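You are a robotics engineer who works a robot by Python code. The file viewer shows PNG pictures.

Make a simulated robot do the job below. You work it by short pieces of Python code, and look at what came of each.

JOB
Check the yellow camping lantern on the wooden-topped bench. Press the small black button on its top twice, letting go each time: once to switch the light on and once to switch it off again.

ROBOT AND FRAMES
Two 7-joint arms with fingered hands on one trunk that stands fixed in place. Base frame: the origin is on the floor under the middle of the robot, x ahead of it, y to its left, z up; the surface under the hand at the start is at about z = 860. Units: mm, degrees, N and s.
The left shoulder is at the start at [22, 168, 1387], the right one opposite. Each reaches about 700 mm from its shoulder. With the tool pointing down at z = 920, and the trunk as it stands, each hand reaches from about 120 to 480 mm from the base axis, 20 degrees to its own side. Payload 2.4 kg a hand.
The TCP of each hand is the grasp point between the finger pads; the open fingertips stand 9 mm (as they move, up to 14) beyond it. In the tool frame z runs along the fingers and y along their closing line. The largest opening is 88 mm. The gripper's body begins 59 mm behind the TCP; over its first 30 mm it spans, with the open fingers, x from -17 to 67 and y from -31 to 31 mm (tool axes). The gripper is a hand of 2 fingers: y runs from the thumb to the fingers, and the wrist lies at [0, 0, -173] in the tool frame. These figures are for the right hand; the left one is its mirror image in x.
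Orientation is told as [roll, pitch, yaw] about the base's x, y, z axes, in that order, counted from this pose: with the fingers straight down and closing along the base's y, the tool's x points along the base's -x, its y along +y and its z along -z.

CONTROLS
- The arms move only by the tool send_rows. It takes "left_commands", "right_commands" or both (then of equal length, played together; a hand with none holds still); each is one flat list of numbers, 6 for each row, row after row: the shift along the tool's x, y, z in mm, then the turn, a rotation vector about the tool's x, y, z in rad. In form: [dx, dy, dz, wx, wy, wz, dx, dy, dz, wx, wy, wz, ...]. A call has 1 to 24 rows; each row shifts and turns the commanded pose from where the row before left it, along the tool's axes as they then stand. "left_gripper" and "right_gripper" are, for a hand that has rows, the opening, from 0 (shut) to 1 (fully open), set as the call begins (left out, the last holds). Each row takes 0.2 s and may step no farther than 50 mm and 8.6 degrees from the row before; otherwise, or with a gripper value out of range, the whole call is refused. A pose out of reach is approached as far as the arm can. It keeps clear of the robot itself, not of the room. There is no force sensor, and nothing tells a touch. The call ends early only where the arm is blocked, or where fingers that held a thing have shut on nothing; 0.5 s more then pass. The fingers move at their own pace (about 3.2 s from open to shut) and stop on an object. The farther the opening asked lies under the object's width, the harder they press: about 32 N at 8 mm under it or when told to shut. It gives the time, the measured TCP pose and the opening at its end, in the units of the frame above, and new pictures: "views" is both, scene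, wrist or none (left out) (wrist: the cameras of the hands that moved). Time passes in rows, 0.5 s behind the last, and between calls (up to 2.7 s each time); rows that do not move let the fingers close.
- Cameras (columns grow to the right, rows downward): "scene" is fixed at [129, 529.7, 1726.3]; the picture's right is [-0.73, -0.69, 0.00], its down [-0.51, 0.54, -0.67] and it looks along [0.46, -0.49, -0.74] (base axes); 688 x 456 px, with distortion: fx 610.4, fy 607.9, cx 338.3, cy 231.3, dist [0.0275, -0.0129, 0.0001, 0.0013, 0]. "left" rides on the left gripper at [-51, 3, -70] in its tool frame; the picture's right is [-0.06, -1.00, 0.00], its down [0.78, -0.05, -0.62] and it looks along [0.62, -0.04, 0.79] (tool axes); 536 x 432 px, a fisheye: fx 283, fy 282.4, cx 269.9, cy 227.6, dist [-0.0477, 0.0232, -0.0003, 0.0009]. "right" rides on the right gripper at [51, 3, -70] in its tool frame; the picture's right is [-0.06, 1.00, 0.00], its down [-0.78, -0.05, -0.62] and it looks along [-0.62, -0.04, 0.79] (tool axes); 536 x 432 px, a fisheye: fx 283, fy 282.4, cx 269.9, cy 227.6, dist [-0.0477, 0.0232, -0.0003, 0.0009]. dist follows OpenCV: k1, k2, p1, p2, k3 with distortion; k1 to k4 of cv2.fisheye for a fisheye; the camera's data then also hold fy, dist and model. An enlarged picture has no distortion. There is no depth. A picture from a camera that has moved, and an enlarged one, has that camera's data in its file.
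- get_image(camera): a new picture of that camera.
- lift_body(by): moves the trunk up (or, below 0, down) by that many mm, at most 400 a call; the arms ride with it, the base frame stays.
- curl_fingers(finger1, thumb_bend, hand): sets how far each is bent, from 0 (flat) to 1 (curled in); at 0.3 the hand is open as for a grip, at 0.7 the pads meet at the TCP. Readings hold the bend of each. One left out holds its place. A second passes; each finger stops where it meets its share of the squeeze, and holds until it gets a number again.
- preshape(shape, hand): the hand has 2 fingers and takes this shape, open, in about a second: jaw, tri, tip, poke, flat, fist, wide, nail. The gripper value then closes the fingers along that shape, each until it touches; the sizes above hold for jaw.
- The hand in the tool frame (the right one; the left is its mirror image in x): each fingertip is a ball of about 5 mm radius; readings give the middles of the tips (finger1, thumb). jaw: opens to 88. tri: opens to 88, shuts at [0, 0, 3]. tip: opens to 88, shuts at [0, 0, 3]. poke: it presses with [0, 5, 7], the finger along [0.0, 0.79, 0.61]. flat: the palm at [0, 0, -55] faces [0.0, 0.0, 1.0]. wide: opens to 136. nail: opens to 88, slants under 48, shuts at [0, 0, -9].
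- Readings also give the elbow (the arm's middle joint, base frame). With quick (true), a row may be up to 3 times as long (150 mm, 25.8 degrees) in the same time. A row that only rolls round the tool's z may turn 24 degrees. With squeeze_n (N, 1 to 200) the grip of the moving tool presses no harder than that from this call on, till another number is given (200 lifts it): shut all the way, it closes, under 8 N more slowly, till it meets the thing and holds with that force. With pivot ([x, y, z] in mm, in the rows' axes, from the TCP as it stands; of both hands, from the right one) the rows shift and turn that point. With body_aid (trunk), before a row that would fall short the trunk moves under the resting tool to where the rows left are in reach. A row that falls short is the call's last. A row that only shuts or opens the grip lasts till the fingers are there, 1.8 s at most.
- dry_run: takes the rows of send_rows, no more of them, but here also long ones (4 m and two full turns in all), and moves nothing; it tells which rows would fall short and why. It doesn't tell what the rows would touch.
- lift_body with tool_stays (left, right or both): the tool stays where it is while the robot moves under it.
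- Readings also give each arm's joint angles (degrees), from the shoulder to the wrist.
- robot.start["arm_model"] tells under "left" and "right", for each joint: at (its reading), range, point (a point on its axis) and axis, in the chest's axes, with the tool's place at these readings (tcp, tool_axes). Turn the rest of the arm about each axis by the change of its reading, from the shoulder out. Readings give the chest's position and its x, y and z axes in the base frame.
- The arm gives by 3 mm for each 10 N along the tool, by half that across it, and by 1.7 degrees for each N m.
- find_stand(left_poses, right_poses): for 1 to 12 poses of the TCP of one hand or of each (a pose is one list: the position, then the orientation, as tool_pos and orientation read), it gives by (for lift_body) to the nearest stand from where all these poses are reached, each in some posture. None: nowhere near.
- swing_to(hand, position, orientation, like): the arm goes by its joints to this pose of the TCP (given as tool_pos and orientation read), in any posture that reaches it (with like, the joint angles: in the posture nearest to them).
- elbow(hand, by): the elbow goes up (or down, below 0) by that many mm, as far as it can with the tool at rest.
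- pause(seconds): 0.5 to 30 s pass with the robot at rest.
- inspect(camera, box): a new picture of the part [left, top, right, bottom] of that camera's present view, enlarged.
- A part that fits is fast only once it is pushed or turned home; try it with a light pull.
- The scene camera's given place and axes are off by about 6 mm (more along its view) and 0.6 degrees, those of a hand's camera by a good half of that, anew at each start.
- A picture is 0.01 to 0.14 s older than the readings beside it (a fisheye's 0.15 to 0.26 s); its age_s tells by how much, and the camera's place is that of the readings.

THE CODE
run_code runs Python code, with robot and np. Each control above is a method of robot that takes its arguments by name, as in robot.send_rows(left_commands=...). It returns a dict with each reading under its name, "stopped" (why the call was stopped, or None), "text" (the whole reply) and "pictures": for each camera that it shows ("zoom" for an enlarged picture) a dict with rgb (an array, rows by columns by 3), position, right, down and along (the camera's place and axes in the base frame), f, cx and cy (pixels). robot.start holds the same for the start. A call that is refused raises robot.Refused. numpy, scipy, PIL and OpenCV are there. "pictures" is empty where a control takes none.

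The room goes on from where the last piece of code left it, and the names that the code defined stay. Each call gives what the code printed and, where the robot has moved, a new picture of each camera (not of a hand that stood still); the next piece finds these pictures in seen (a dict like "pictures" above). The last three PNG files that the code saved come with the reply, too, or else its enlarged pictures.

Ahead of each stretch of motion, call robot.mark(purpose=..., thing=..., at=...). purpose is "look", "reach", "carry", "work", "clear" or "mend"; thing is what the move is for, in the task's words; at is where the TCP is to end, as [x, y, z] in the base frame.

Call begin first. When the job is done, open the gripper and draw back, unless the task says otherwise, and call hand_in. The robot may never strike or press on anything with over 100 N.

Request:
begin()

```text
The code runs in /workdir/runs/start0.
t: 0.0
left_tool_pos: [259.9, 328.1, 1325.3]
left_orientation: [0.0, 0.2, -0.1]
left_opening: 88.1
left_shape: jaw
left_bend: [0.3, 0.3]
left_fingertips: [[-0.1, 48.4, 2.4], [0.1, -49.3, 2.6]]
left_joint angles: [50.2, 86.7, -22.1, 121.4, -76.8, 114.5, -53.7]
left_elbow: [61.6, 440.0, 1388.7]
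right_tool_pos: [356.3, 35.7, 1264.4]
right_orientation: [-0.1, 0.1, 0.0]
right_opening: 88.0
right_shape: jaw
right_bend: [0.3, 0.3]
right_fingertips: [[-0.1, 48.8, 4.4], [-0.1, -49.0, 2.9]]
right_joint angles: [82.3, 11.3, -69.2, 95.5, 83.3, -109.7, -8.5]
right_elbow: [291.9, -194.5, 1355.9]
trunk travel left (down, up): [-616.0, 234.0]
chest position: [6.7, 3.0, 1387.1]
chest axes: [[0.9999, 0.0, -0.0119], [0.0, 1.0, -0.0016], [0.0119, 0.0016, 0.9999]]
at 0 s; pictures: scene, right, left
```

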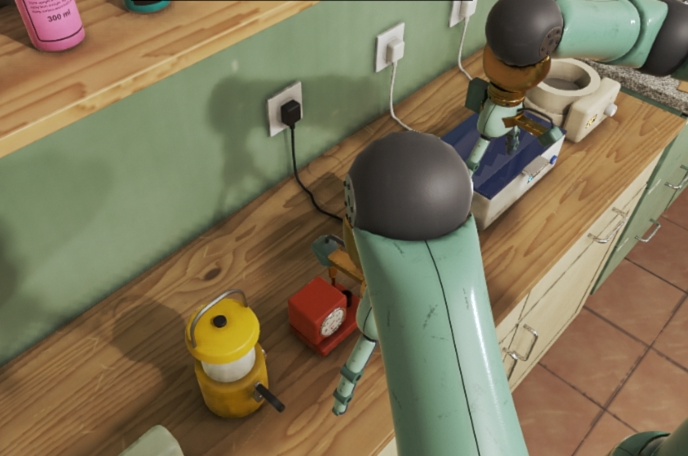

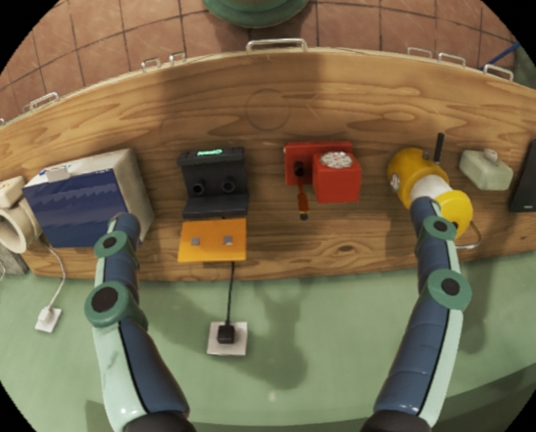

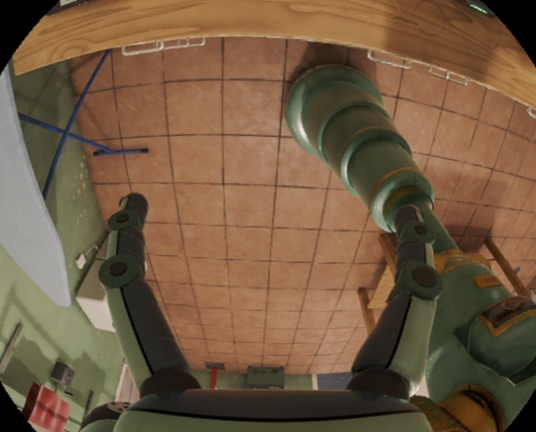

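```python
import numpy as np, cv2
from PIL import Image
s=robot.start
print(s.keys())
for k,p in s['pictures'].items():
    print(k,{a:b for a,b in p.items() if a!='rgb'})
print(s['arm_model'])
z1=robot.inspect(camera='scene',box=[160,270,310,430])
z2=robot.inspect(camera='right',box=[375,125,505,265])
for z in (z1,z2):
    p=z['pictures']['zoom'];print({a:b for a,b in p.items() if a!='rgb'},p['rgb'].shape)
```

```text
dict_keys(['stopped', 'text', 't', 'left_tool_pos', 'left_orientation', 'left_opening', 'left_shape', 'left_bend', 'left_fingertips', 'left_joint angles', 'left_elbow', 'right_tool_pos', 'right_orientation', 'right_opening', 'right_shape', 'right_bend', 'right_fingertips', 'right_joint angles', 'right_elbow', 'trunk travel left (down, up)', 'chest position', 'chest axes', 'pictures', 'arm_model'])
scene {'position': array([ 129. ,  529.7, 1726.3]), 'right': array([-0.7281, -0.6854,  0.    ]), 'down': array([-0.5101,  0.5419, -0.6679]), 'along': array([ 0.4578, -0.4863, -0.7443]), 'f': 610.4, 'cx': 338.3, 'cy': 231.3, 'fy': 607.9, 'dist': array([ 0.0275, -0.0129,  0.0001,  0.0013,  0.    ]), 'model': 'radial', 'age_s': 0.025}
right {'position': array([ 304.8,   39.1, 1336.6]), 'right': array([ 0.0616,  0.9981, -0.0013]), 'down': array([ 0.7841, -0.0475,  0.6187]), 'along': array([ 0.6176, -0.0391, -0.7856]), 'f': 283.0, 'cx': 269.9, 'cy': 227.6, 'fy': 282.4, 'dist': array([-0.0477,  0.0232, -0.0003,  0.0009]), 'model': 'fisheye', 'age_s': 0.226}
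left {'position': array([ 310.4,  330.9, 1395.4]), 'right': array([ 0.0621, -0.9981,  0.0011]), 'down': array([-0.7832, -0.048 ,  0.62  ]), 'along': array([-0.6187, -0.0394, -0.7846]), 'f': 283.0, 'cx': 269.9, 'cy': 227.6, 'fy': 282.4, 'dist': array([-0.0477,  0.0232, -0.0003,  0.0009]), 'model': 'fisheye', 'age_s': 0.173}
{'left': {'at': [50.17, 86.66, -22.1, 121.39, -76.82, 114.46, -53.72], 'range': [[-66.0, 170.0], [-23.0, 147.0], [-147.0, 147.0], [2.0, 144.0], [-164.0, 164.0], [-115.0, 115.0], [-172.0, 172.0]], 'point': [[16.1, 101.5, 0.5], [16.1, 165.6, 0.6], [19.8, 246.6, -2.3], [52.5, 434.9, 4.0], [124.3, 415.0, 43.7], [247.9, 323.4, 115.4], [248.6, 323.5, 60.4]], 'axis': [[0.0, -1.0, -0.0016], [0.6384, -0.0012, 0.7697], [-0.0448, -0.9984, 0.0356], [0.4717, -0.0526, -0.8802], [-0.7283, 0.5394, -0.4226], [0.5915, 0.8063, 0.0097], [-0.0134, -0.0022, 0.9999]], 'slides': [False, False, False, False, False, False, False], 'tcp': [250.2, 323.8, -57.7], 'tool_axes': [[-0.9999, -0.0002, -0.0134], [-0.0003, 1.0, 0.0022], [0.0134, 0.0022, -0.9999]]}, 'right': {'at': [82.26, 11.31, -69.16, 95.51, 83.25, -109.7, -8.47], 'range': [[-66.0, 170.0], [-23.0, 147.0], [-147.0, 147.0], [2.0, 144.0], [-164.0, 164.0], [-115.0, 115.0], [-172.0, 172.0]], 'point': [[16.2, -105.9, 0.2], [16.2, -170.0, 0.1], [95.0, -185.9, -10.4], [285.3, -197.8, -25.9], [323.2, -126.5, -1.3], [345.9, 31.5, 56.5], [346.7, 31.6, 1.5]], 'axis': [[0.0, -1.0, -0.0016], [-0.1319, 0.0016, -0.9913], [0.972, -0.1959, -0.1296], [0.0541, -0.3504, 0.935], [0.1341, 0.9305, 0.3409], [0.989, -0.1474, 0.0132], [0.0136, 0.0021, -0.9999]], 'slides': [False, False, False, False, False, False, False], 'tcp': [348.3, 31.8, -116.5], 'tool_axes': [[-0.9999, 0.0001, -0.0136], [0.0, 1.0, 0.0021], [0.0136, 0.0021, -0.9999]]}}
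{'position': array([ 129. ,  529.7, 1726.3]), 'right': array([-0.7281, -0.6854,  0.    ]), 'down': array([-0.5101,  0.5419, -0.6679]), 'along': array([ 0.4578, -0.4863, -0.7443]), 'f': 1723.4, 'cx': 635.3, 'cy': -109.7, 'age_s': 0.025} (452, 688, 3)
{'position': array([ 304.8,   39.1, 1336.6]), 'right': array([ 0.0616,  0.9981, -0.0013]), 'down': array([ 0.7841, -0.0475,  0.6187]), 'along': array([ 0.6176, -0.0391, -0.7856]), 'f': 645.4, 'cx': -254.6, 'cy': 381.6, 'age_s': 0.226} (536, 536, 3)
at 0 s; pictures: 002_zoom.png, 003_zoom.png
```

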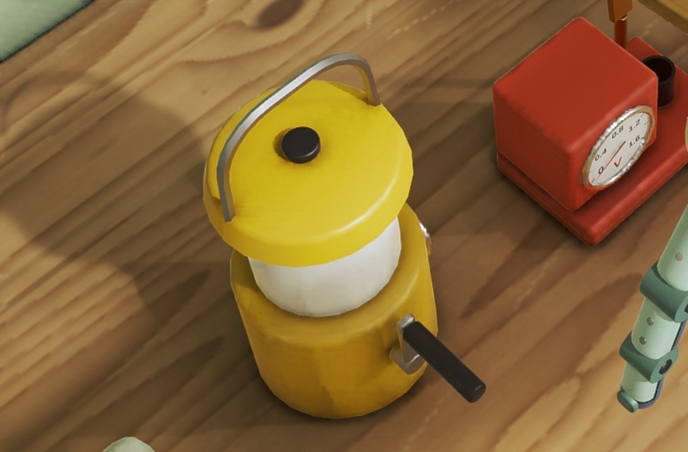

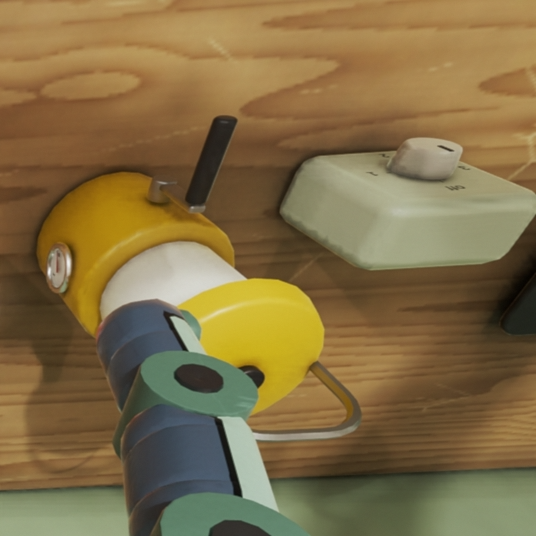

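```python
def ray(p,u,v):
    if p.get('model')=='fisheye':
        K=np.array([[p['f'],0,p['cx']],[0,p['fy'],p['cy']],[0,0,1]])
        x,y=cv2.fisheye.undistortPoints(np.array([[[u,v]]],float),K,np.array(p['dist']))[0,0]
    elif p.get('model')=='radial':
        K=np.array([[p['f'],0,p['cx']],[0,p['fy'],p['cy']],[0,0,1]])
        x,y=cv2.undistortPoints(np.array([[[u,v]]],float),K,np.array(p['dist']))[0,0]
    else:
        x,y=(u-p['cx'])/p['f'],(v-p['cy'])/p['f']
    d=np.array(p['right'])*x+np.array(p['down'])*y+np.array(p['along'])
    return np.array(p['position'],float),d/np.linalg.norm(d)
def tri(*rs):
    A=np.zeros((3,3));b=np.zeros(3)
    for o,d in rs:
        M=np.eye(3)-np.outer(d,d);A+=M;b+=M@o
    X=np.linalg.solve(A,b)
    return X.round(1),[round(float(np.linalg.norm(np.cross(X-o,d))),1) for o,d in rs]
def atz(r,z):
    o,d=r;return (o+d*(z-o[2])/d[2]).round(1)
A=z1['pictures']['zoom'];B=z2['pictures']['zoom']
print('button',tri(ray(A,301,143),ray(B,250,377)))
print('hinge',tri(ray(A,228,219),ray(B,314,366)))
print('crank tip',tri(ray(A,479,393),ray(B,226,119)))
z3=robot.inspect(camera='scene',box=[180,282,270,362])
z4=robot.inspect(camera='right',box=[425,180,495,260])
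```

```text
button (array([ 548.2,  310. , 1048.5]), [2.3, 2.3])
hinge (array([ 550.2,  354.8, 1036. ]), [0.5, 0.5])
crank tip (array([436.2, 309.7, 949.5]), [2.8, 2.8])
at 0 s; pictures: 004_zoom.png, 005_zoom.png
```

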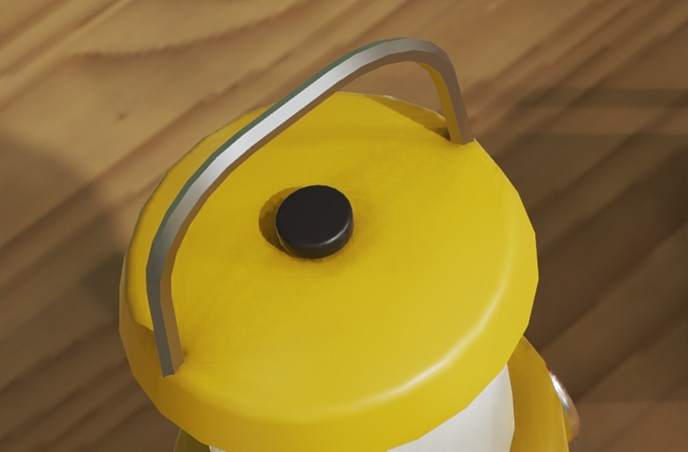

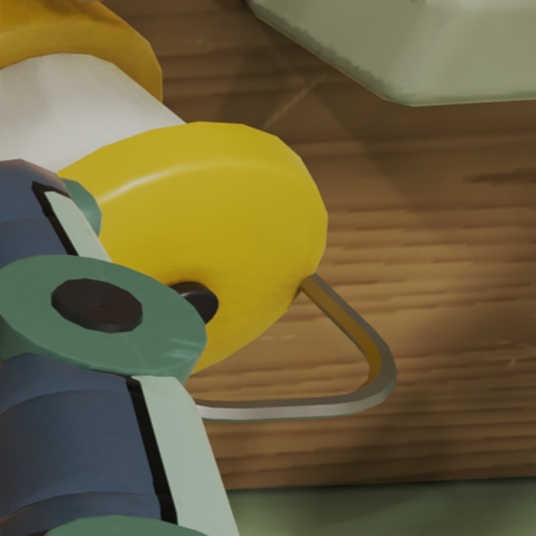

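```python
C=z3['pictures']['zoom'];D=z4['pictures']['zoom']
print('hinge1',tri(ray(C,172,368),ray(D,309,282)))
print('button',tri(ray(C,314,214),ray(D,197,308)))
for z in (1030,1036,1042):
  h1=atz(ray(C,172,368),z);h2=atz(ray(C,462,138),z)
  print(h1,h2,(h1+h2)/2,np.linalg.norm(h1-h2),np.degrees(np.arctan2(*(h1-h2)[[1,0]])))
h1=atz(ray(C,172,368),1036);h2=atz(ray(C,462,138),1036)
u=(h1-h2)/np.linalg.norm(h1-h2);n=np.cross(u,[0,0,1]);c=(h1+h2)/2
def atplane(r,p0,n):
    o,d=r;return o+d*((p0-o)@n)/(d@n)
for p,px in [(C,(160,265)),(C,(175,220)),(C,(215,172)),(C,(280,120)),(C,(345,70)),(C,(400,47)),(C,(438,57)),(C,(314,214)),(D,(309,282)),(D,(375,350)),(D,(383,380)),(D,(350,402)),(D,(280,409)),(D,(205,409)),(D,(197,308))]:
    X=atplane(ray(p,*px),c,n);print(px,X.round(1),round((X-c)@u,1))
print('btn width',np.linalg.norm(atz(ray(C,277,214),1048)-atz(ray(C,351,214),1048)))
```

```text
hinge1 (array([ 549.7,  354.2, 1036.3]), [0.6, 0.6])
button (array([ 547.9,  310.1, 1050.9]), [2.1, 2.1])
[ 554.2  352.4 1030. ] [ 554.2  263.7 1030. ] [ 554.2   308.05 1030.  ] 88.69999999999999 90.0
[ 550.6  353.9 1036. ] [ 550.6  266.  1036. ] [ 550.6   309.95 1036.  ] 87.89999999999998 90.0
[ 546.9  355.5 1042. ] [ 546.9  268.3 1042. ] [ 546.9  311.9 1042. ] 87.19999999999999 90.0
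(160, 265) [ 550.6  349.  1073.6] 39.1
(175, 220) [ 550.6  342.5 1084.4] 32.5
(215, 172) [ 550.6  330.2 1089.9] 20.2
(280, 120) [ 550.6  311.7 1090.7] 1.7
(345, 70) [ 550.6  292.8 1090.8] -17.1
(400, 47) [ 550.6  277.6 1084.5] -32.3
(438, 57) [ 550.6  268.2 1071.2] -41.8
(314, 214) [ 550.6  309.3 1050.5] -0.6
(309, 282) [ 550.6  356.1 1034.3] 46.1
(375, 350) [ 550.6  352.7 1067.6] 42.8
(383, 380) [ 550.6  345.8 1080.5] 35.8
(350, 402) [ 550.6  330.8 1088.8] 20.9
(280, 409) [ 550.6  310.7 1090.4] 0.7
(205, 409) [ 550.6  290.9 1089.1] -19.1
(197, 308) [ 550.6  315.4 1044.6] 5.4
btn width 17.331185764395926
at 0 s; pictures: none, as the robot has not moved
```

```python
from scipy.spatial.transform import Rotation as Rot, Slerp
S=s['pictures']['scene']
print('wall',atz(ray(S,0,366),860),atz(ray(S,290,180),860))
print('bench edge',atz(ray(S,500,325),860),atz(ray(S,680,128),860))
for x in (450,500,550,600):
    print('shelf',atplane(ray(S,0,155),np.array([x,0,0]),np.array([1,0,0])).round(),atplane(ray(S,318,3),np.array([x,0,0]),np.array([1,0,0])).round())
R0=np.diag([-1.,1,-1])
def Rof(o): return Rot.from_euler('xyz',o,degrees=True).as_matrix()@R0
def rows_from(p0,Ra,poses):
    out=[];p=np.array(p0,float);R=Ra
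    for q,Q in poses:
        out+=list(R.T@(np.array(q)-p))+list(Rot.from_matrix(R.T@Q).as_rotvec());p=np.array(q,float);R=Q
    return [float(v) for v in out]
print(Rof([0,-55,0]).round(2))
def path(p0,o0,p1,o1,n):
    sl=Slerp([0,1],Rot.from_matrix([Rof(o0),Rof(o1)]));P=[]
    for i in range(1,n+1):
        t=i/n;t=t*t*(3-2*t)
        P.append((np.array(p0)*(1-t)+np.array(p1)*t,sl(t).as_matrix()))
    return P
for pitch in (-55,-62):
    P=path(s['left_tool_pos'],s['left_orientation'],[480,310,1105],[0,pitch,0],14)+path([480,310,1105],[0,pitch,0],[548,310,1050],[0,pitch,0],5)
    print(robot.dry_run(left_commands=rows_from(s['left_tool_pos'],Rof(s['left_orientation']),P))['text'])
z=robot.inspect(camera='scene',box=[290,220,420,430])
```

```text
wall [854.8 540.  860. ] [832.2 -72.  860. ]
bench edge [320.5 -67.6 860. ] [ 321.2 -783.1  860. ]
shelf [ 450.  468. 1496.] [ 450.  212. 1491.]
shelf [ 500.  459. 1461.] [ 500.  162. 1454.]
shelf [ 550.  449. 1425.] [ 550.  113. 1417.]
shelf [ 600.  440. 1389.] [ 600.   63. 1380.]
[[-0.57  0.    0.82]
 [ 0.    1.    0.  ]
 [-0.82  0.   -0.57]]
every row is in reach
left fingertips at the last pose, as now bent (base frame): [[549.0, 358.0, 1049.0], [549.0, 259.0, 1049.0]]
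every row is in reach
left fingertips at the last pose, as now bent (base frame): [[549.0, 358.0, 1049.0], [549.0, 259.0, 1049.0]]
at 0 s; pictures: scene, 008_zoom.png
```

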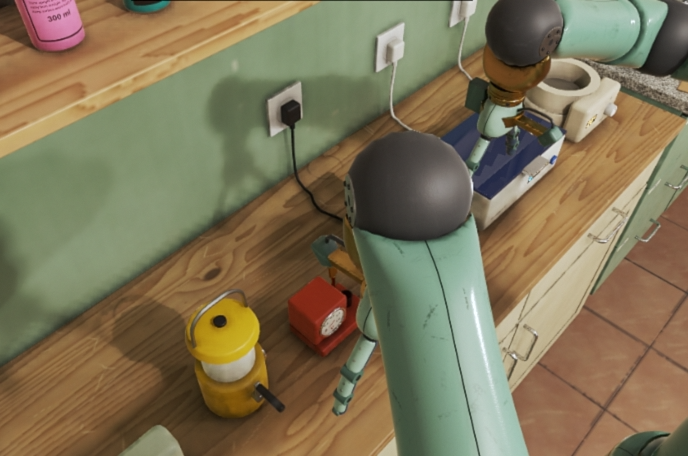

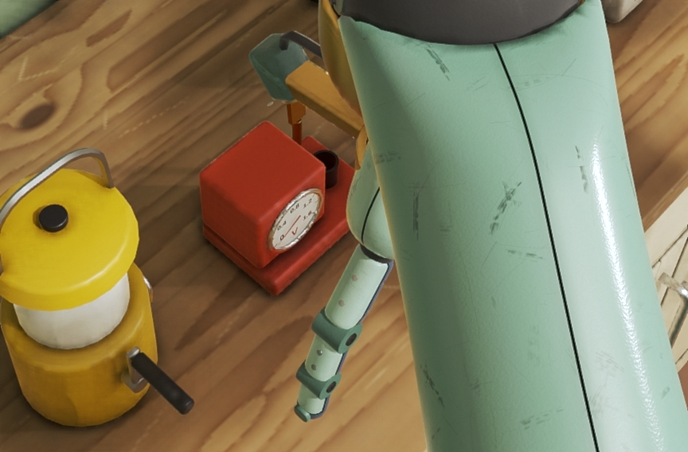

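```python
def show(r):
    for k in ('stopped','t','left_tool_pos','left_orientation','left_bend','left_fingertips','left_joint angles','left_elbow','chest position'):
        print(k,r.get(k))
pre=[495,305,1092]
robot.mark(purpose='reach',thing='small black button on the yellow camping lantern',at=pre)
r=robot.preshape(shape='poke',hand='left');show(r)
P=path(r['left_tool_pos'],r['left_orientation'],pre,[0,-57,0],13)
r=robot.send_rows(left_commands=rows_from(r['left_tool_pos'],Rof(r['left_orientation']),P));show(r)
```

```text
stopped None
t 1.6
left_tool_pos [260.2, 328.0, 1325.6]
left_orientation [0.0, 0.2, -0.1]
left_bend [0.79, 0.35]
left_fingertips [[-1.0, 8.1, -19.0], [0.7, 0.4, 1.9]]
left_joint angles [50.3, 86.4, -22.1, 121.3, -76.8, 114.7, -53.7]
left_elbow [60.9, 437.7, 1386.8]
chest position [6.7, 3.0, 1387.1]
stopped None
t 5.3
left_tool_pos [494.3, 303.8, 1092.6]
left_orientation [0.0, -57.2, -0.1]
left_bend [0.8, 0.34]
left_fingertips [[-0.4, 6.3, -22.3], [0.0, 0.4, 3.5]]
left_joint angles [22.8, 53.5, -36.8, 91.6, -160.5, 32.8, -45.7]
left_elbow [107.6, 375.1, 1234.1]
chest position [6.3, 2.2, 1386.8]
at 5 s; pictures: scene, left
```

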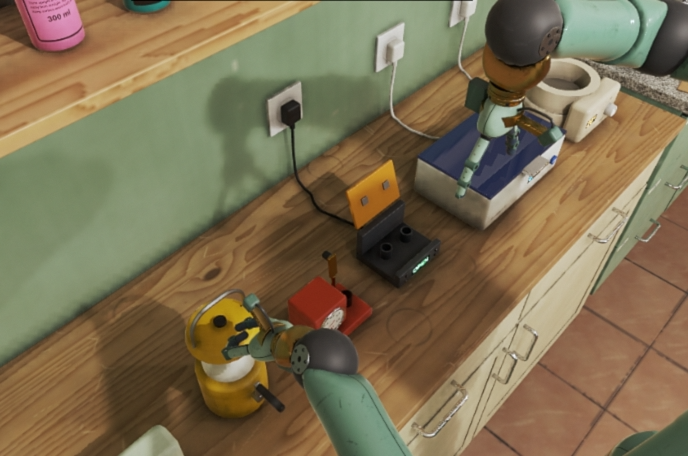

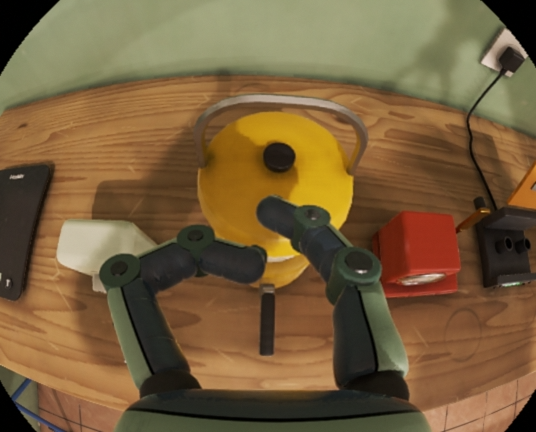

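```python
L1=seen['left']
E=robot.inspect(camera='left',box=[180,80,390,290])['pictures']['zoom']
F=robot.inspect(camera='scene',box=[170,275,320,425])['pictures']['zoom']
def proj(p,X):
    d=np.array(X)-p['position'];x=d@p['right']/(d@p['along']);y=d@p['down']/(d@p['along'])
    return np.round([p['cx']+p['f']*x,p['cy']+p['f']*y],1)
def tip(r,i=1): return np.array(r['left_tool_pos'])+Rof(r['left_orientation'])@np.array(r['left_fingertips'][i])
print({a:b for a,b in E.items() if a!='rgb'})
print(tip(r),proj(E,tip(r)),proj(F,tip(r)),proj(E,[550,310,1050]))
```

```text
{'position': array([ 462.5,  306.6, 1173.6]), 'right': array([ 0.0344, -0.9981,  0.0518]), 'down': array([-0.9441, -0.0494, -0.3257]), 'along': array([ 0.3277, -0.0378, -0.9441]), 'f': 604.6, 'cx': 224.4, 'cy': 386.4, 'age_s': 0.161}
[ 497.24267676  304.19486466 1090.70402126] [219.7 348.1] [346.8 148. ] [196.2 209.4]
at 5 s; pictures: 013_zoom.png, 014_zoom.png
```

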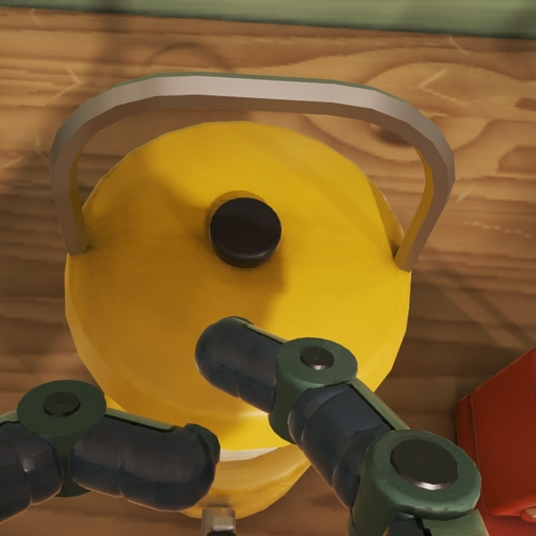

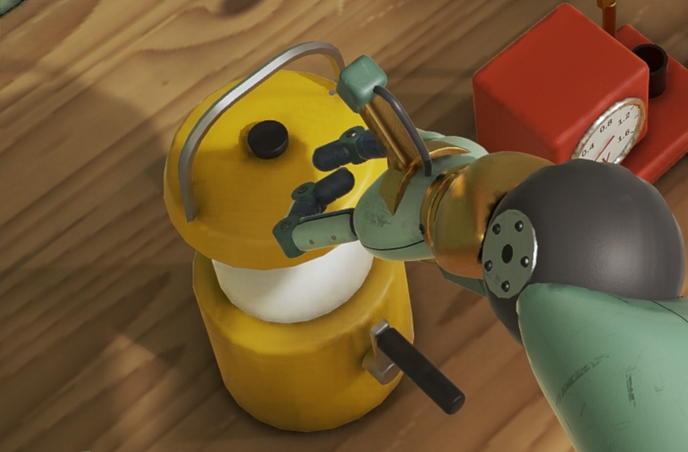

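```python
G=robot.inspect(camera='scene',box=[195,300,265,360])['pictures']['zoom']
print(proj(G,tip(r)),proj(G,tip(r,0)),proj(E,tip(r,0)))
for offE in ((0,0),(-6,-2)):
    f=lambda e,c: tri(ray(E,e[0]+offE[0],e[1]+offE[1]),ray(F,c[0]+23,c[1]-10))
    print('btn',f((245.5,227),(268,136)),'h1',f((77,250),(188,218)),'h2',f((404,267),(343,93)),'bar',f((255,92),(250,86)))
```

```text
[463.9 181.1] [514.5 232.6] [166.4 470.8]
btn (array([ 549.7,  297.6, 1045.2]), [0.5, 0.5]) h1 (array([ 552.7,  342.9, 1026.4]), [1.3, 1.3]) h2 (array([577.7, 236.2, 986.4]), [1.4, 1.4]) bar (array([ 550.9,  299.7, 1085.4]), [0.4, 0.4])
btn (array([ 546.4,  299.4, 1050.6]), [0.4, 0.4]) h1 (array([ 551. ,  343.7, 1029.7]), [1.1, 1.1]) h2 (array([ 543.1,  259.1, 1043.7]), [1.1, 1.1]) bar (array([ 549. ,  300.8, 1087.9]), [0.2, 0.2])
at 5 s; pictures: 015_zoom.png
```

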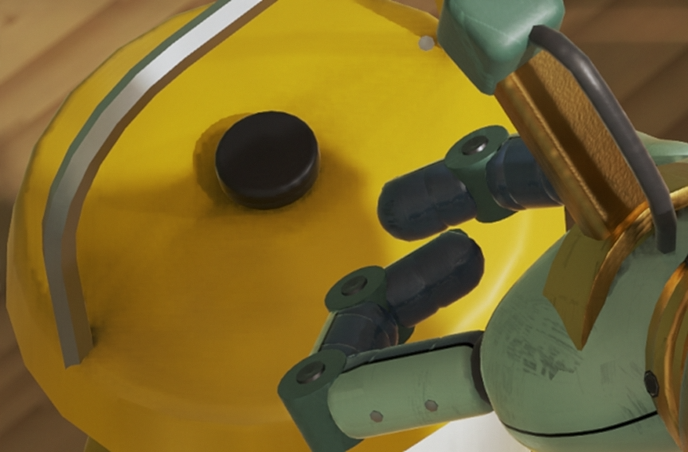

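```python
O=[0,-57,0];Rt=Rof(O)
off=Rt@np.array([0,0.4,3.0])
cmd=np.array(pre,float)
hover=np.array([546.5,300,1062])-off
robot.mark(purpose='reach',thing='small black button on the yellow camping lantern',at=hover.round(1).tolist())
r=robot.send_rows(left_commands=rows_from(cmd,Rt,path(cmd,O,hover,O,6)));cmd=hover;show(r)
H=robot.inspect(camera='left',box=[180,120,380,320])['pictures']['zoom']
I=robot.inspect(camera='scene',box=[185,290,255,350])['pictures']['zoom']
print(tip(r),proj(H,tip(r)),proj(I,tip(r)))
```

```text
stopped None
t 7.0
left_tool_pos [542.7, 299.9, 1064.2]
left_orientation [0.1, -57.2, -0.2]
left_bend [0.8, 0.34]
left_fingertips [[-0.4, 6.3, -22.3], [0.0, 0.4, 3.5]]
left_joint angles [33.8, 43.2, -43.3, 71.2, -156.4, 25.6, -54.2]
left_elbow [156.0, 337.6, 1224.1]
chest position [6.6, 2.1, 1386.8]
[ 545.64279147  300.29583819 1062.30440234] [233.6 250.8] [390.8 171.6]
at 7 s; pictures: scene, left, 017_zoom.png, 018_zoom.png
```

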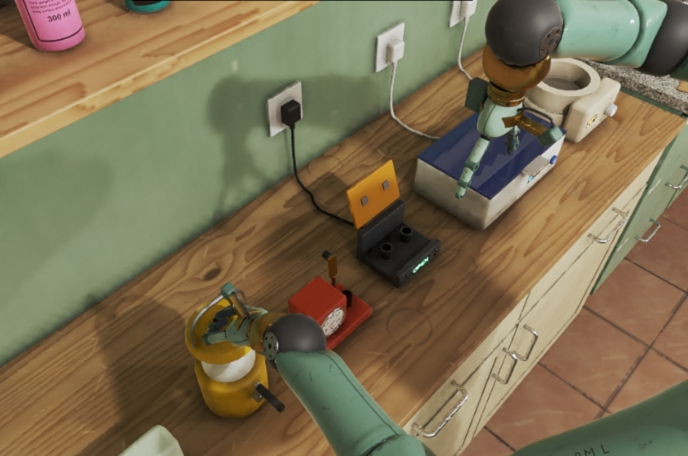

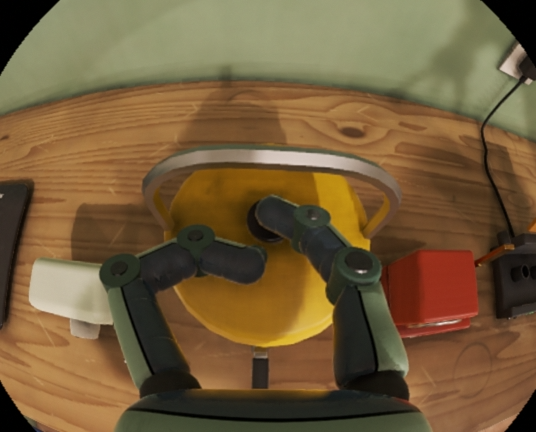

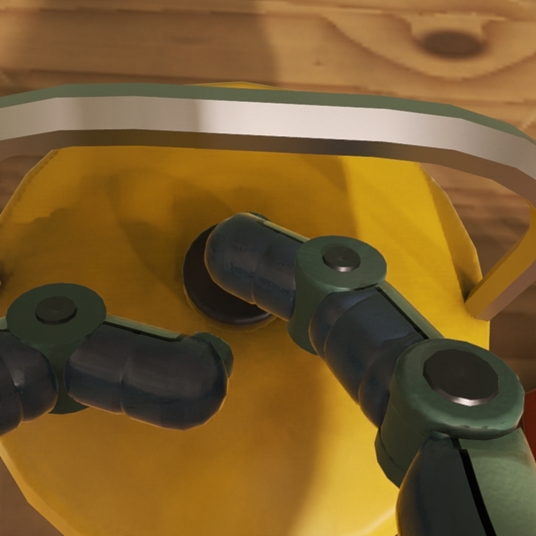

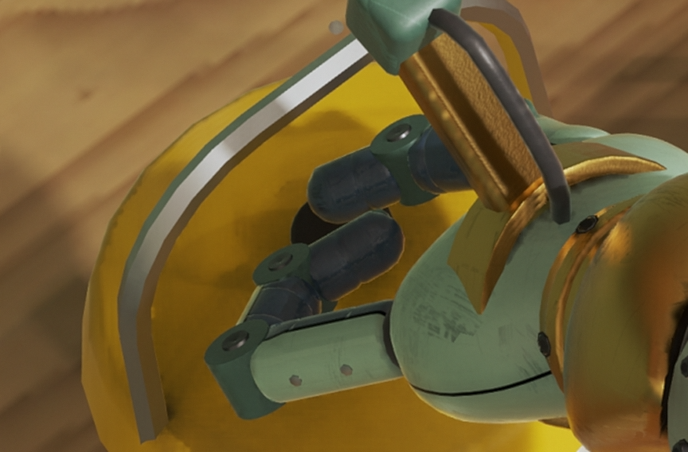

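```python
print(tri(ray(E,245.5,227),ray(H,235,269)), tri(ray(E,404,267),ray(H,480,313)), tri(ray(E,255,92),ray(H,255,116)))
print('tip ray',atz(ray(H,239,253),1062.3))
im=np.clip((H['rgb'][190:350,160:320]/255.)**0.6*255,0,255).astype(np.uint8)
Image.fromarray(im).resize((800,800),Image.BICUBIC).save('b.png')
```

```text
(array([ 549.9,  298.5, 1044.2]), [0.9, 0.9]) (array([ 549.6,  253.3, 1029.6]), [0.7, 0.7]) (array([ 550.5,  299.4, 1086.3]), [0.0, 0.0])
tip ray [ 545.4  299.6 1062.3]
at 7 s; pictures: b.png
```

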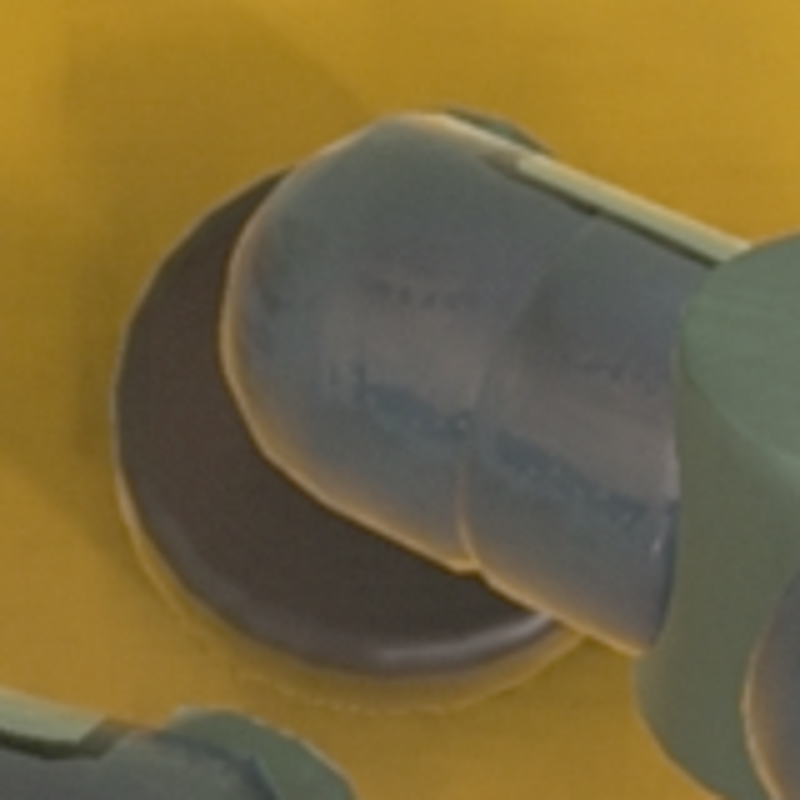

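```python
box=[170,275,320,425]
off0=robot.inspect(camera='scene',box=box)['pictures']['zoom']
above=np.array([549.5,299,1056.5])-off
down=np.array([549.5,299,1045.7])-off
robot.mark(purpose='work',thing='small black button on the lantern: first press, light on',at=down.round(1).tolist())
pts=[above,above+[0,0,-4.5],above+[0,0,-7],above+[0,0,-9],down]
r=robot.send_rows(left_commands=rows_from(cmd,Rt,[(p,Rt) for p in pts]));cmd=down;show(r)
print(tip(r))
H2=robot.inspect(camera='left',box=[180,120,380,320])['pictures']['zoom']
I2=robot.inspect(camera='scene',box=box)['pictures']['zoom']
```

```text
stopped None
t 8.5
left_tool_pos [546.5, 297.3, 1052.8]
left_orientation [-0.1, -57.7, 0.0]
left_bend [0.8, 0.34]
left_fingertips [[-0.4, 6.3, -22.3], [-0.1, 2.1, 1.6]]
left_joint angles [34.2, 40.9, -43.6, 67.1, -157.0, 22.9, -54.9]
left_elbow [158.9, 330.6, 1218.2]
chest position [6.0, -0.1, 1386.5]
[ 547.90895015  299.39720428 1052.02760522]
at 8 s; pictures: scene, left, 020_zoom.png, 022_zoom.png, 023_zoom.png
```

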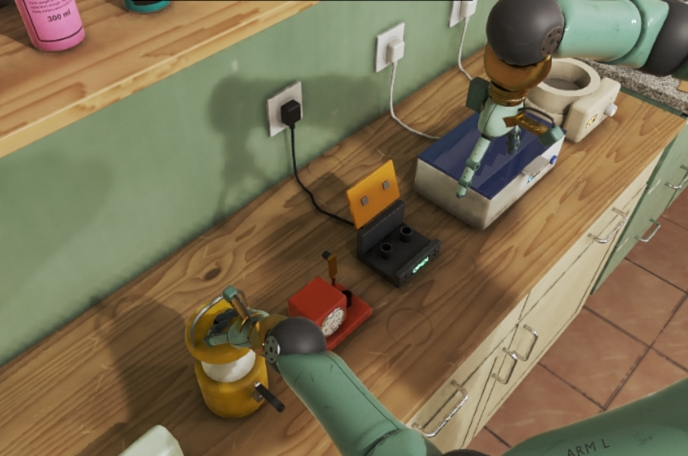

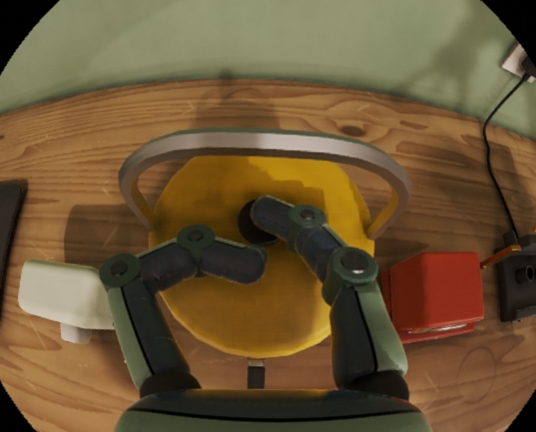

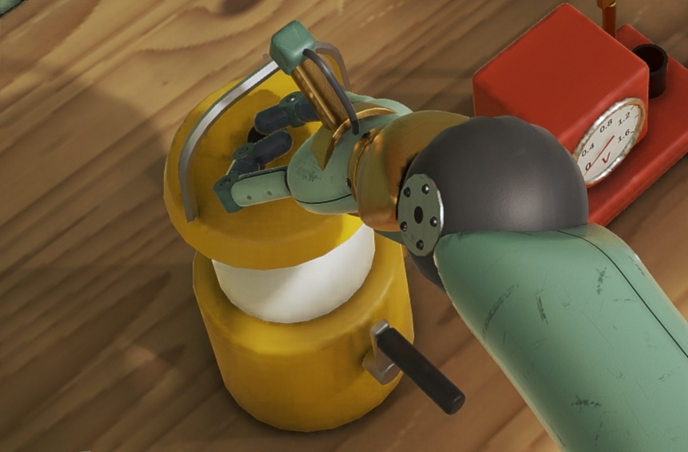

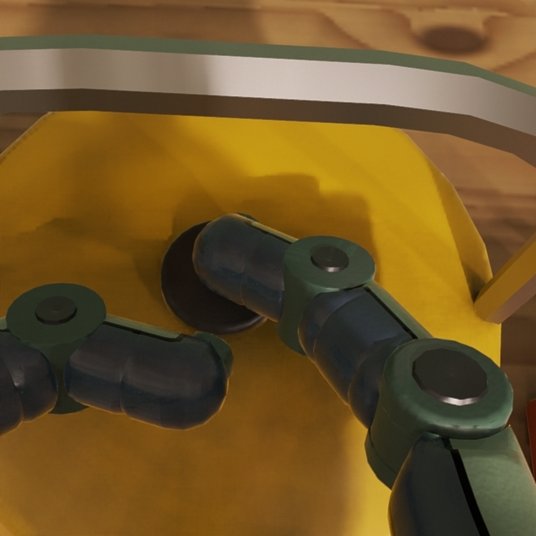

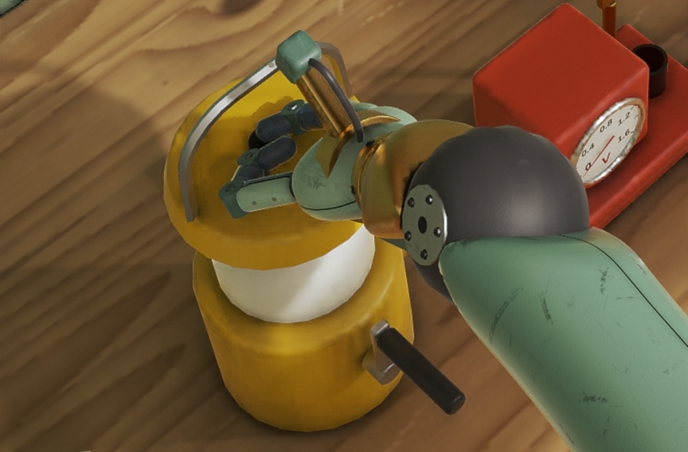

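```python
zz=robot.inspect(camera='scene',box=[195,300,265,360]);G2=zz['pictures']['zoom']
print(zz['text'])
def g(a): return np.clip((a/255.)**0.6*255,0,255).astype(np.uint8)
a=g(G['rgb'][70:240,170:370]);b=g(G2['rgb'][70:240,170:370])
Image.fromarray(np.hstack([a,b])).resize((1600,680),Image.BICUBIC).save('c.png')
Image.fromarray(g(H2['rgb'][190:350,140:300])).resize((800,800),Image.BICUBIC).save('b.png')
print(off0['rgb'][280:305,260:320].mean((0,1)),I2['rgb'][280:305,260:320].mean((0,1)))
print(H2['position'],H['position'])
```

```text
7.52 times; it has an f, cx and cy of its own
[183.58266667 178.16866667 159.85266667] [171.894      163.726      140.39933333]
[ 514.6  299.8 1134.6] [ 511.7  302.9 1144.6]
at 8 s; pictures: c.png, b.png
```

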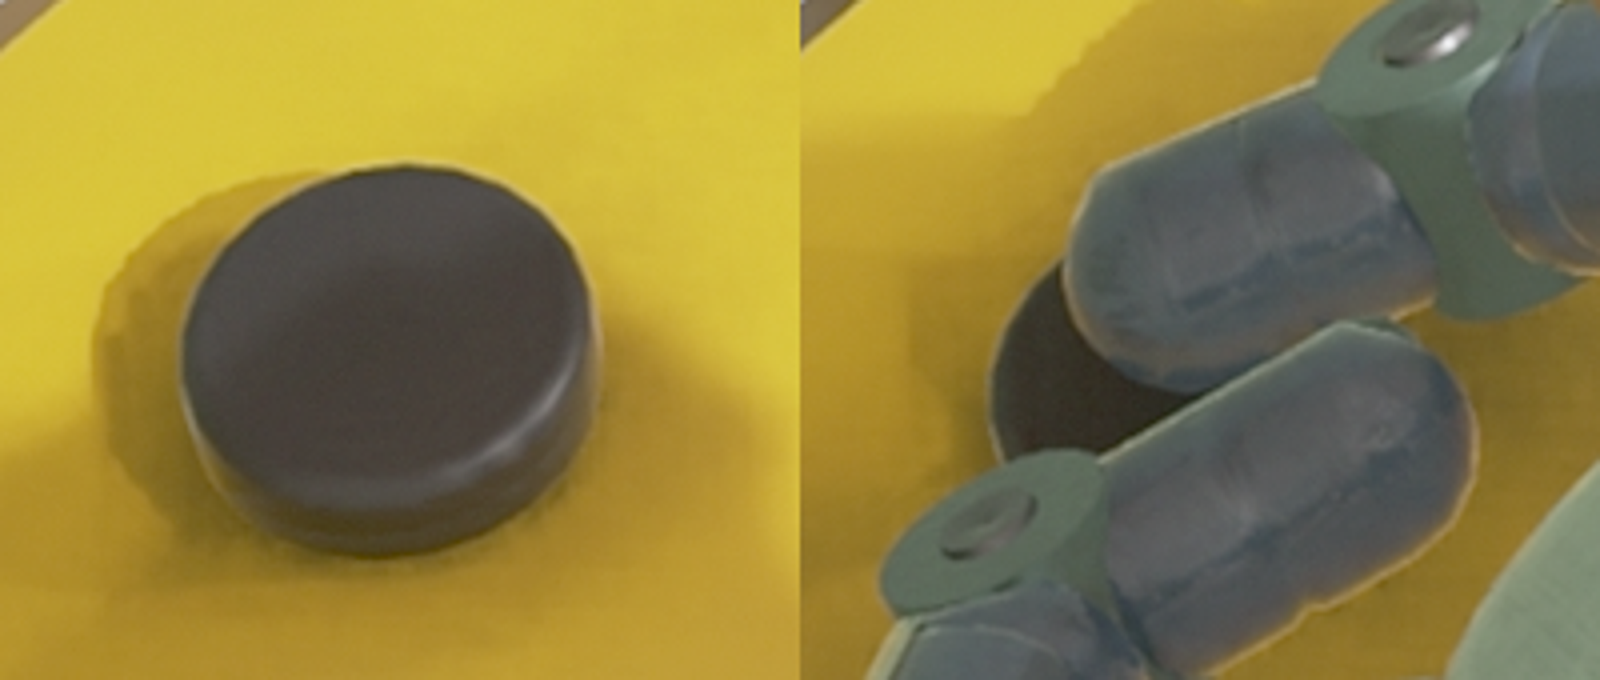

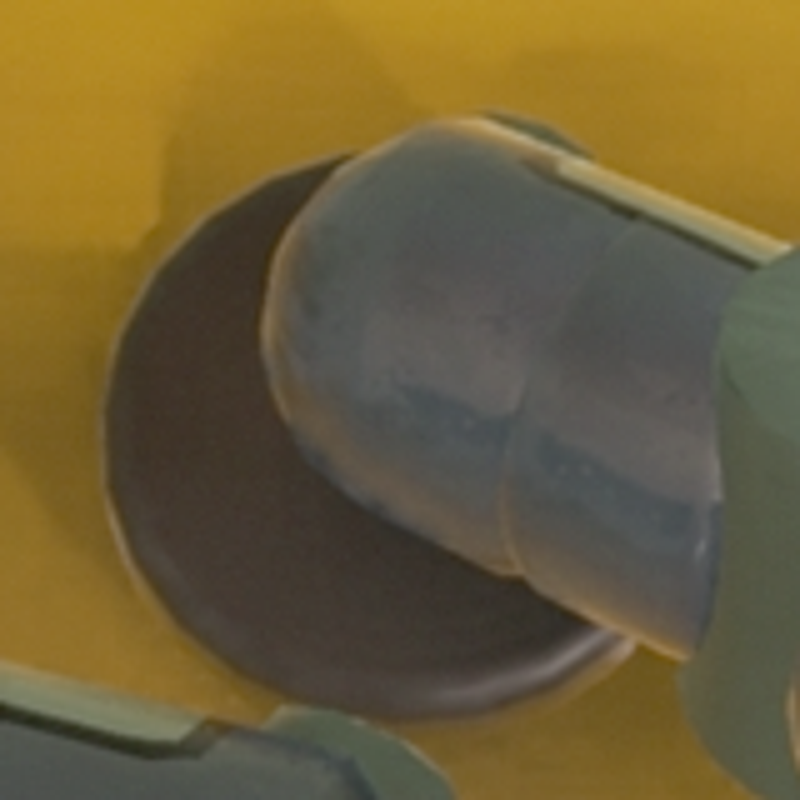

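```python
down=down+[0,0,-4]
robot.mark(purpose='work',thing='small black button on the lantern: first press, light on',at=down.round(1).tolist())
r=robot.send_rows(left_commands=rows_from(cmd,Rt,[(cmd+[0,0,-2],Rt),(down,Rt)]));cmd=down;show(r)
print(tip(r))
G3=robot.inspect(camera='scene',box=[195,300,265,360])['pictures']['zoom']
I3=robot.inspect(camera='scene',box=box)['pictures']['zoom']
Image.fromarray(np.hstack([g(G2['rgb'][70:240,170:370]),g(G3['rgb'][70:240,170:370])])).resize((1600,680),Image.BICUBIC).save('c.png')
Image.fromarray(I3['rgb']).save('d.png')
print(I3['rgb'][280:305,260:320].mean((0,1)))
```

```text
stopped None
t 9.4
left_tool_pos [546.6, 297.0, 1052.7]
left_orientation [0.0, -58.2, -0.1]
left_bend [0.8, 0.34]
left_fingertips [[-0.4, 6.3, -22.3], [-0.1, 2.1, 1.6]]
left_joint angles [34.3, 40.6, -43.6, 66.3, -157.1, 22.1, -55.1]
left_elbow [162.8, 329.8, 1218.6]
chest position [4.2, 0.2, 1387.2]
[ 548.01618693  299.09753148 1051.94186   ]
[171.004      162.47866667 138.758     ]
at 9 s; pictures: scene, c.png, d.png
```

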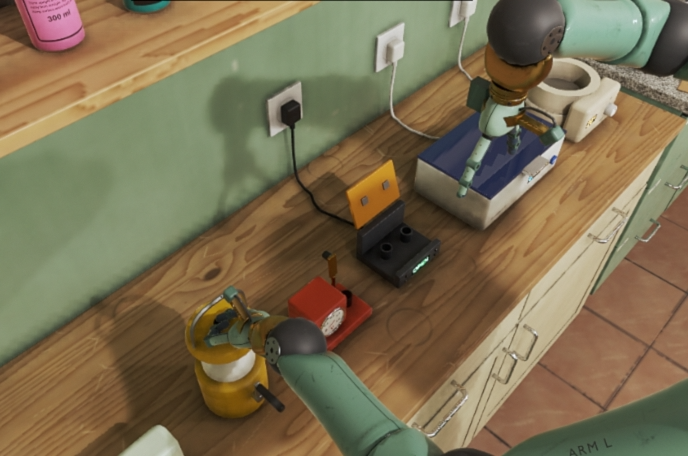

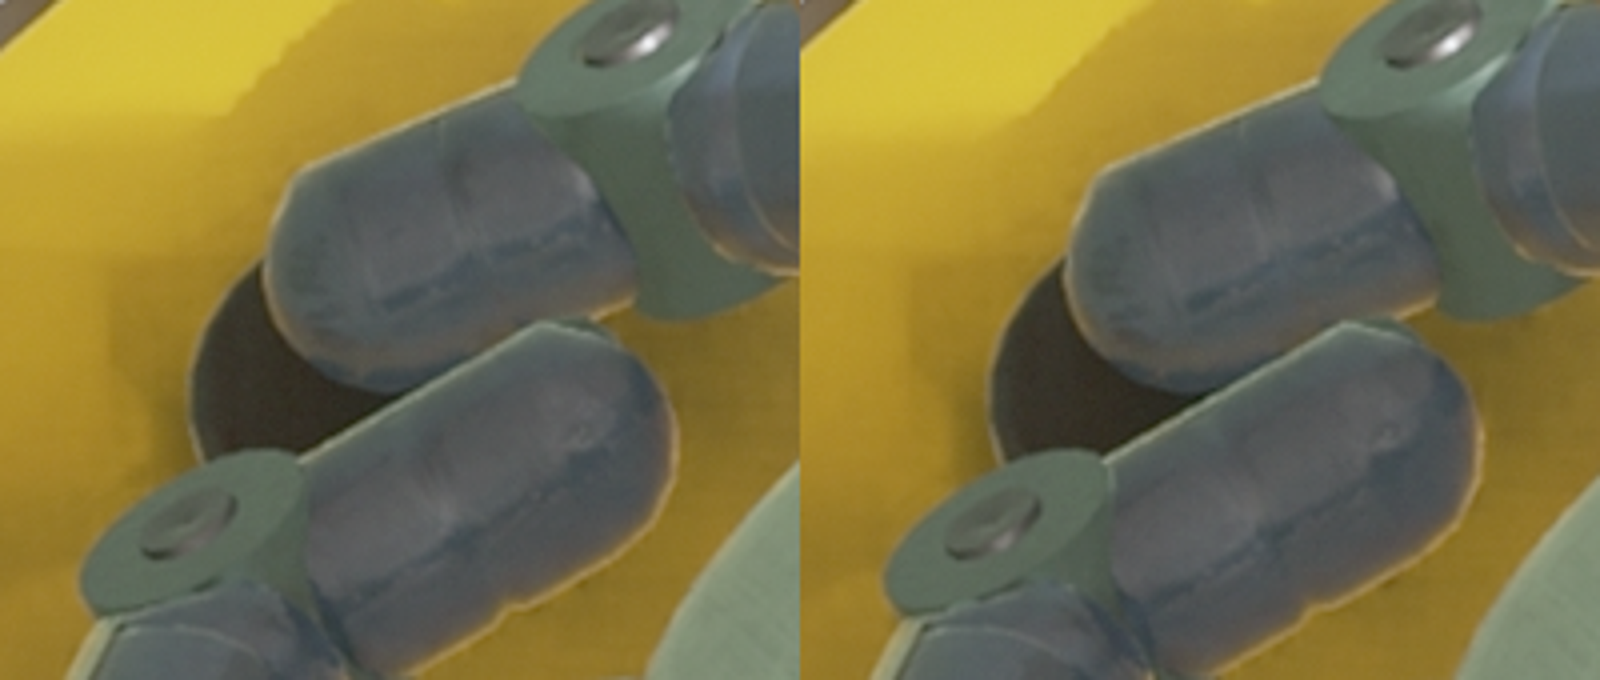

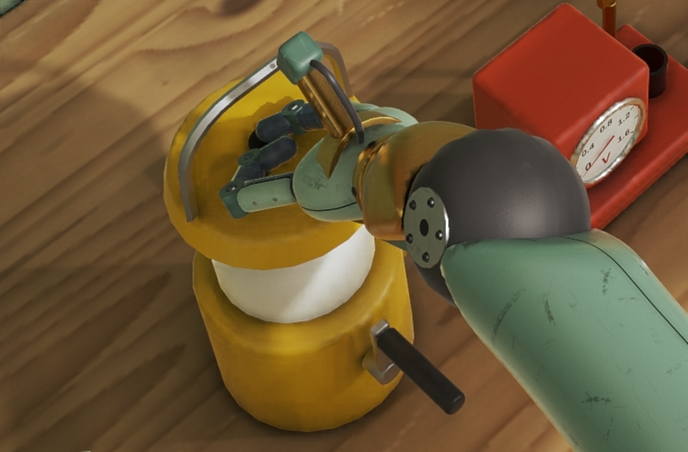

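```python
up=np.array([549.0,299.5,1062])-off
robot.mark(purpose='work',thing='small black button on the lantern: let go after the first press',at=up.round(1).tolist())
r=robot.send_rows(left_commands=rows_from(cmd,Rt,path(cmd,O,up,O,3)));cmd=up;show(r)
print(tip(r))
G4=robot.inspect(camera='scene',box=[195,300,265,360])['pictures']['zoom']
I4=robot.inspect(camera='scene',box=box)['pictures']['zoom']
B4=robot.inspect(camera='right',box=[375,125,505,265])['pictures']['zoom']
print(I4['rgb'][280:305,260:320].mean((0,1)))
```

```text
stopped None
t 10.5
left_tool_pos [544.8, 297.9, 1064.1]
left_orientation [-0.1, -57.2, 0.0]
left_bend [0.8, 0.33]
left_fingertips [[-0.4, 6.3, -22.3], [-0.4, -4.0, 4.2]]
left_joint angles [34.1, 42.8, -43.3, 70.7, -156.1, 25.7, -54.6]
left_elbow [157.3, 338.1, 1219.8]
chest position [7.5, 2.5, 1386.6]
[ 548.54118938  293.89267571 1062.16483746]
[183.71066667 178.37333333 160.144     ]
at 10 s; pictures: scene, left, 031_zoom.png, 032_zoom.png, 033_zoom.png
```

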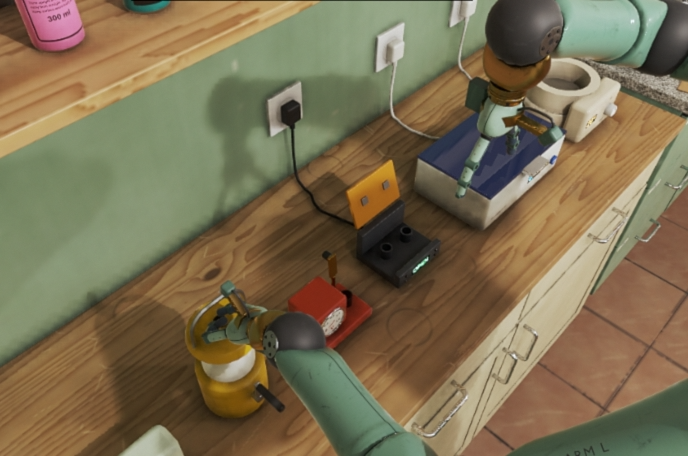

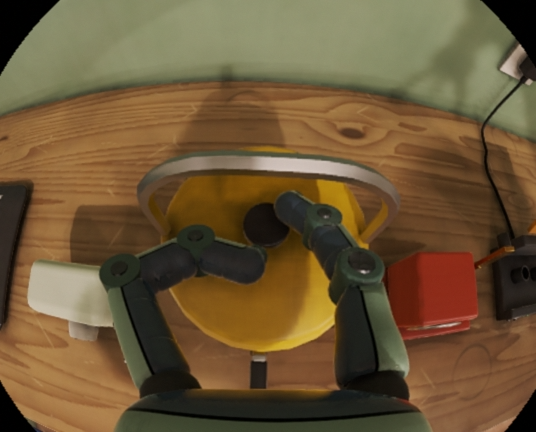

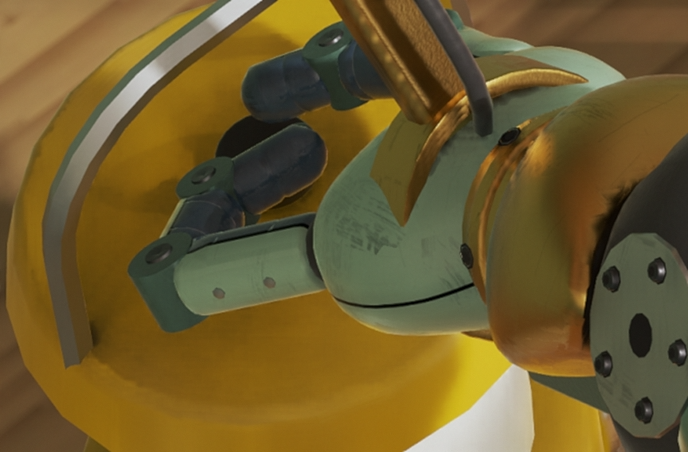

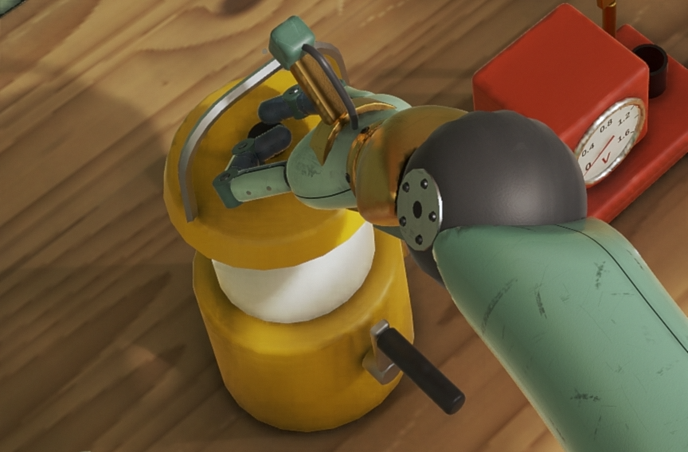

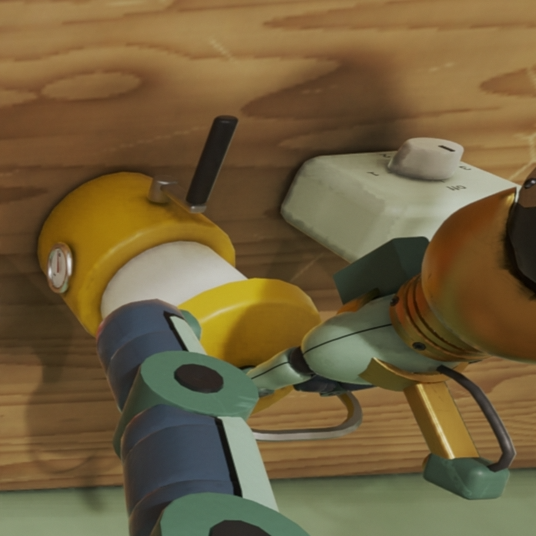

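```python
cr=lambda P:g(P['rgb'][90:220,195:335])
Image.fromarray(np.hstack([cr(G),cr(G3),cr(G4)])).resize((1680,520),Image.BICUBIC).save('c.png')
d=np.abs(B4['rgb'].astype(int)-B['rgb'].astype(int))
d2=np.abs(I4['rgb'].astype(int)-off0['rgb'].astype(int))
im=np.zeros((536,536+688,3),np.uint8);im[:,:536]=np.clip(d*6,0,255);im[:452,536:]=np.clip(d2*6,0,255)
Image.fromarray(im).save('d.png')
B5=robot.inspect(camera='right',box=[383,145,453,215])['pictures']['zoom']
I5=robot.inspect(camera='scene',box=[185,345,290,425])['pictures']['zoom']
H5=robot.inspect(camera='left',box=[210,160,350,300])['pictures']['zoom']
im=np.zeros((536,536*2+688,3),np.uint8);im[:,:536]=B5['rgb'];im[:452,536:536+688]=I5['rgb'];im[:,536+688:]=g(H5['rgb'])
Image.fromarray(im).save('e.png')
print(B['rgb'][260:295,130:200].mean((0,1)),B4['rgb'][260:295,130:200].mean((0,1)))
```

```text
[196.99591837 192.94204082 179.26285714] [176.1244898  171.41142857 156.79755102]
at 10 s; pictures: c.png, d.png, e.png
```

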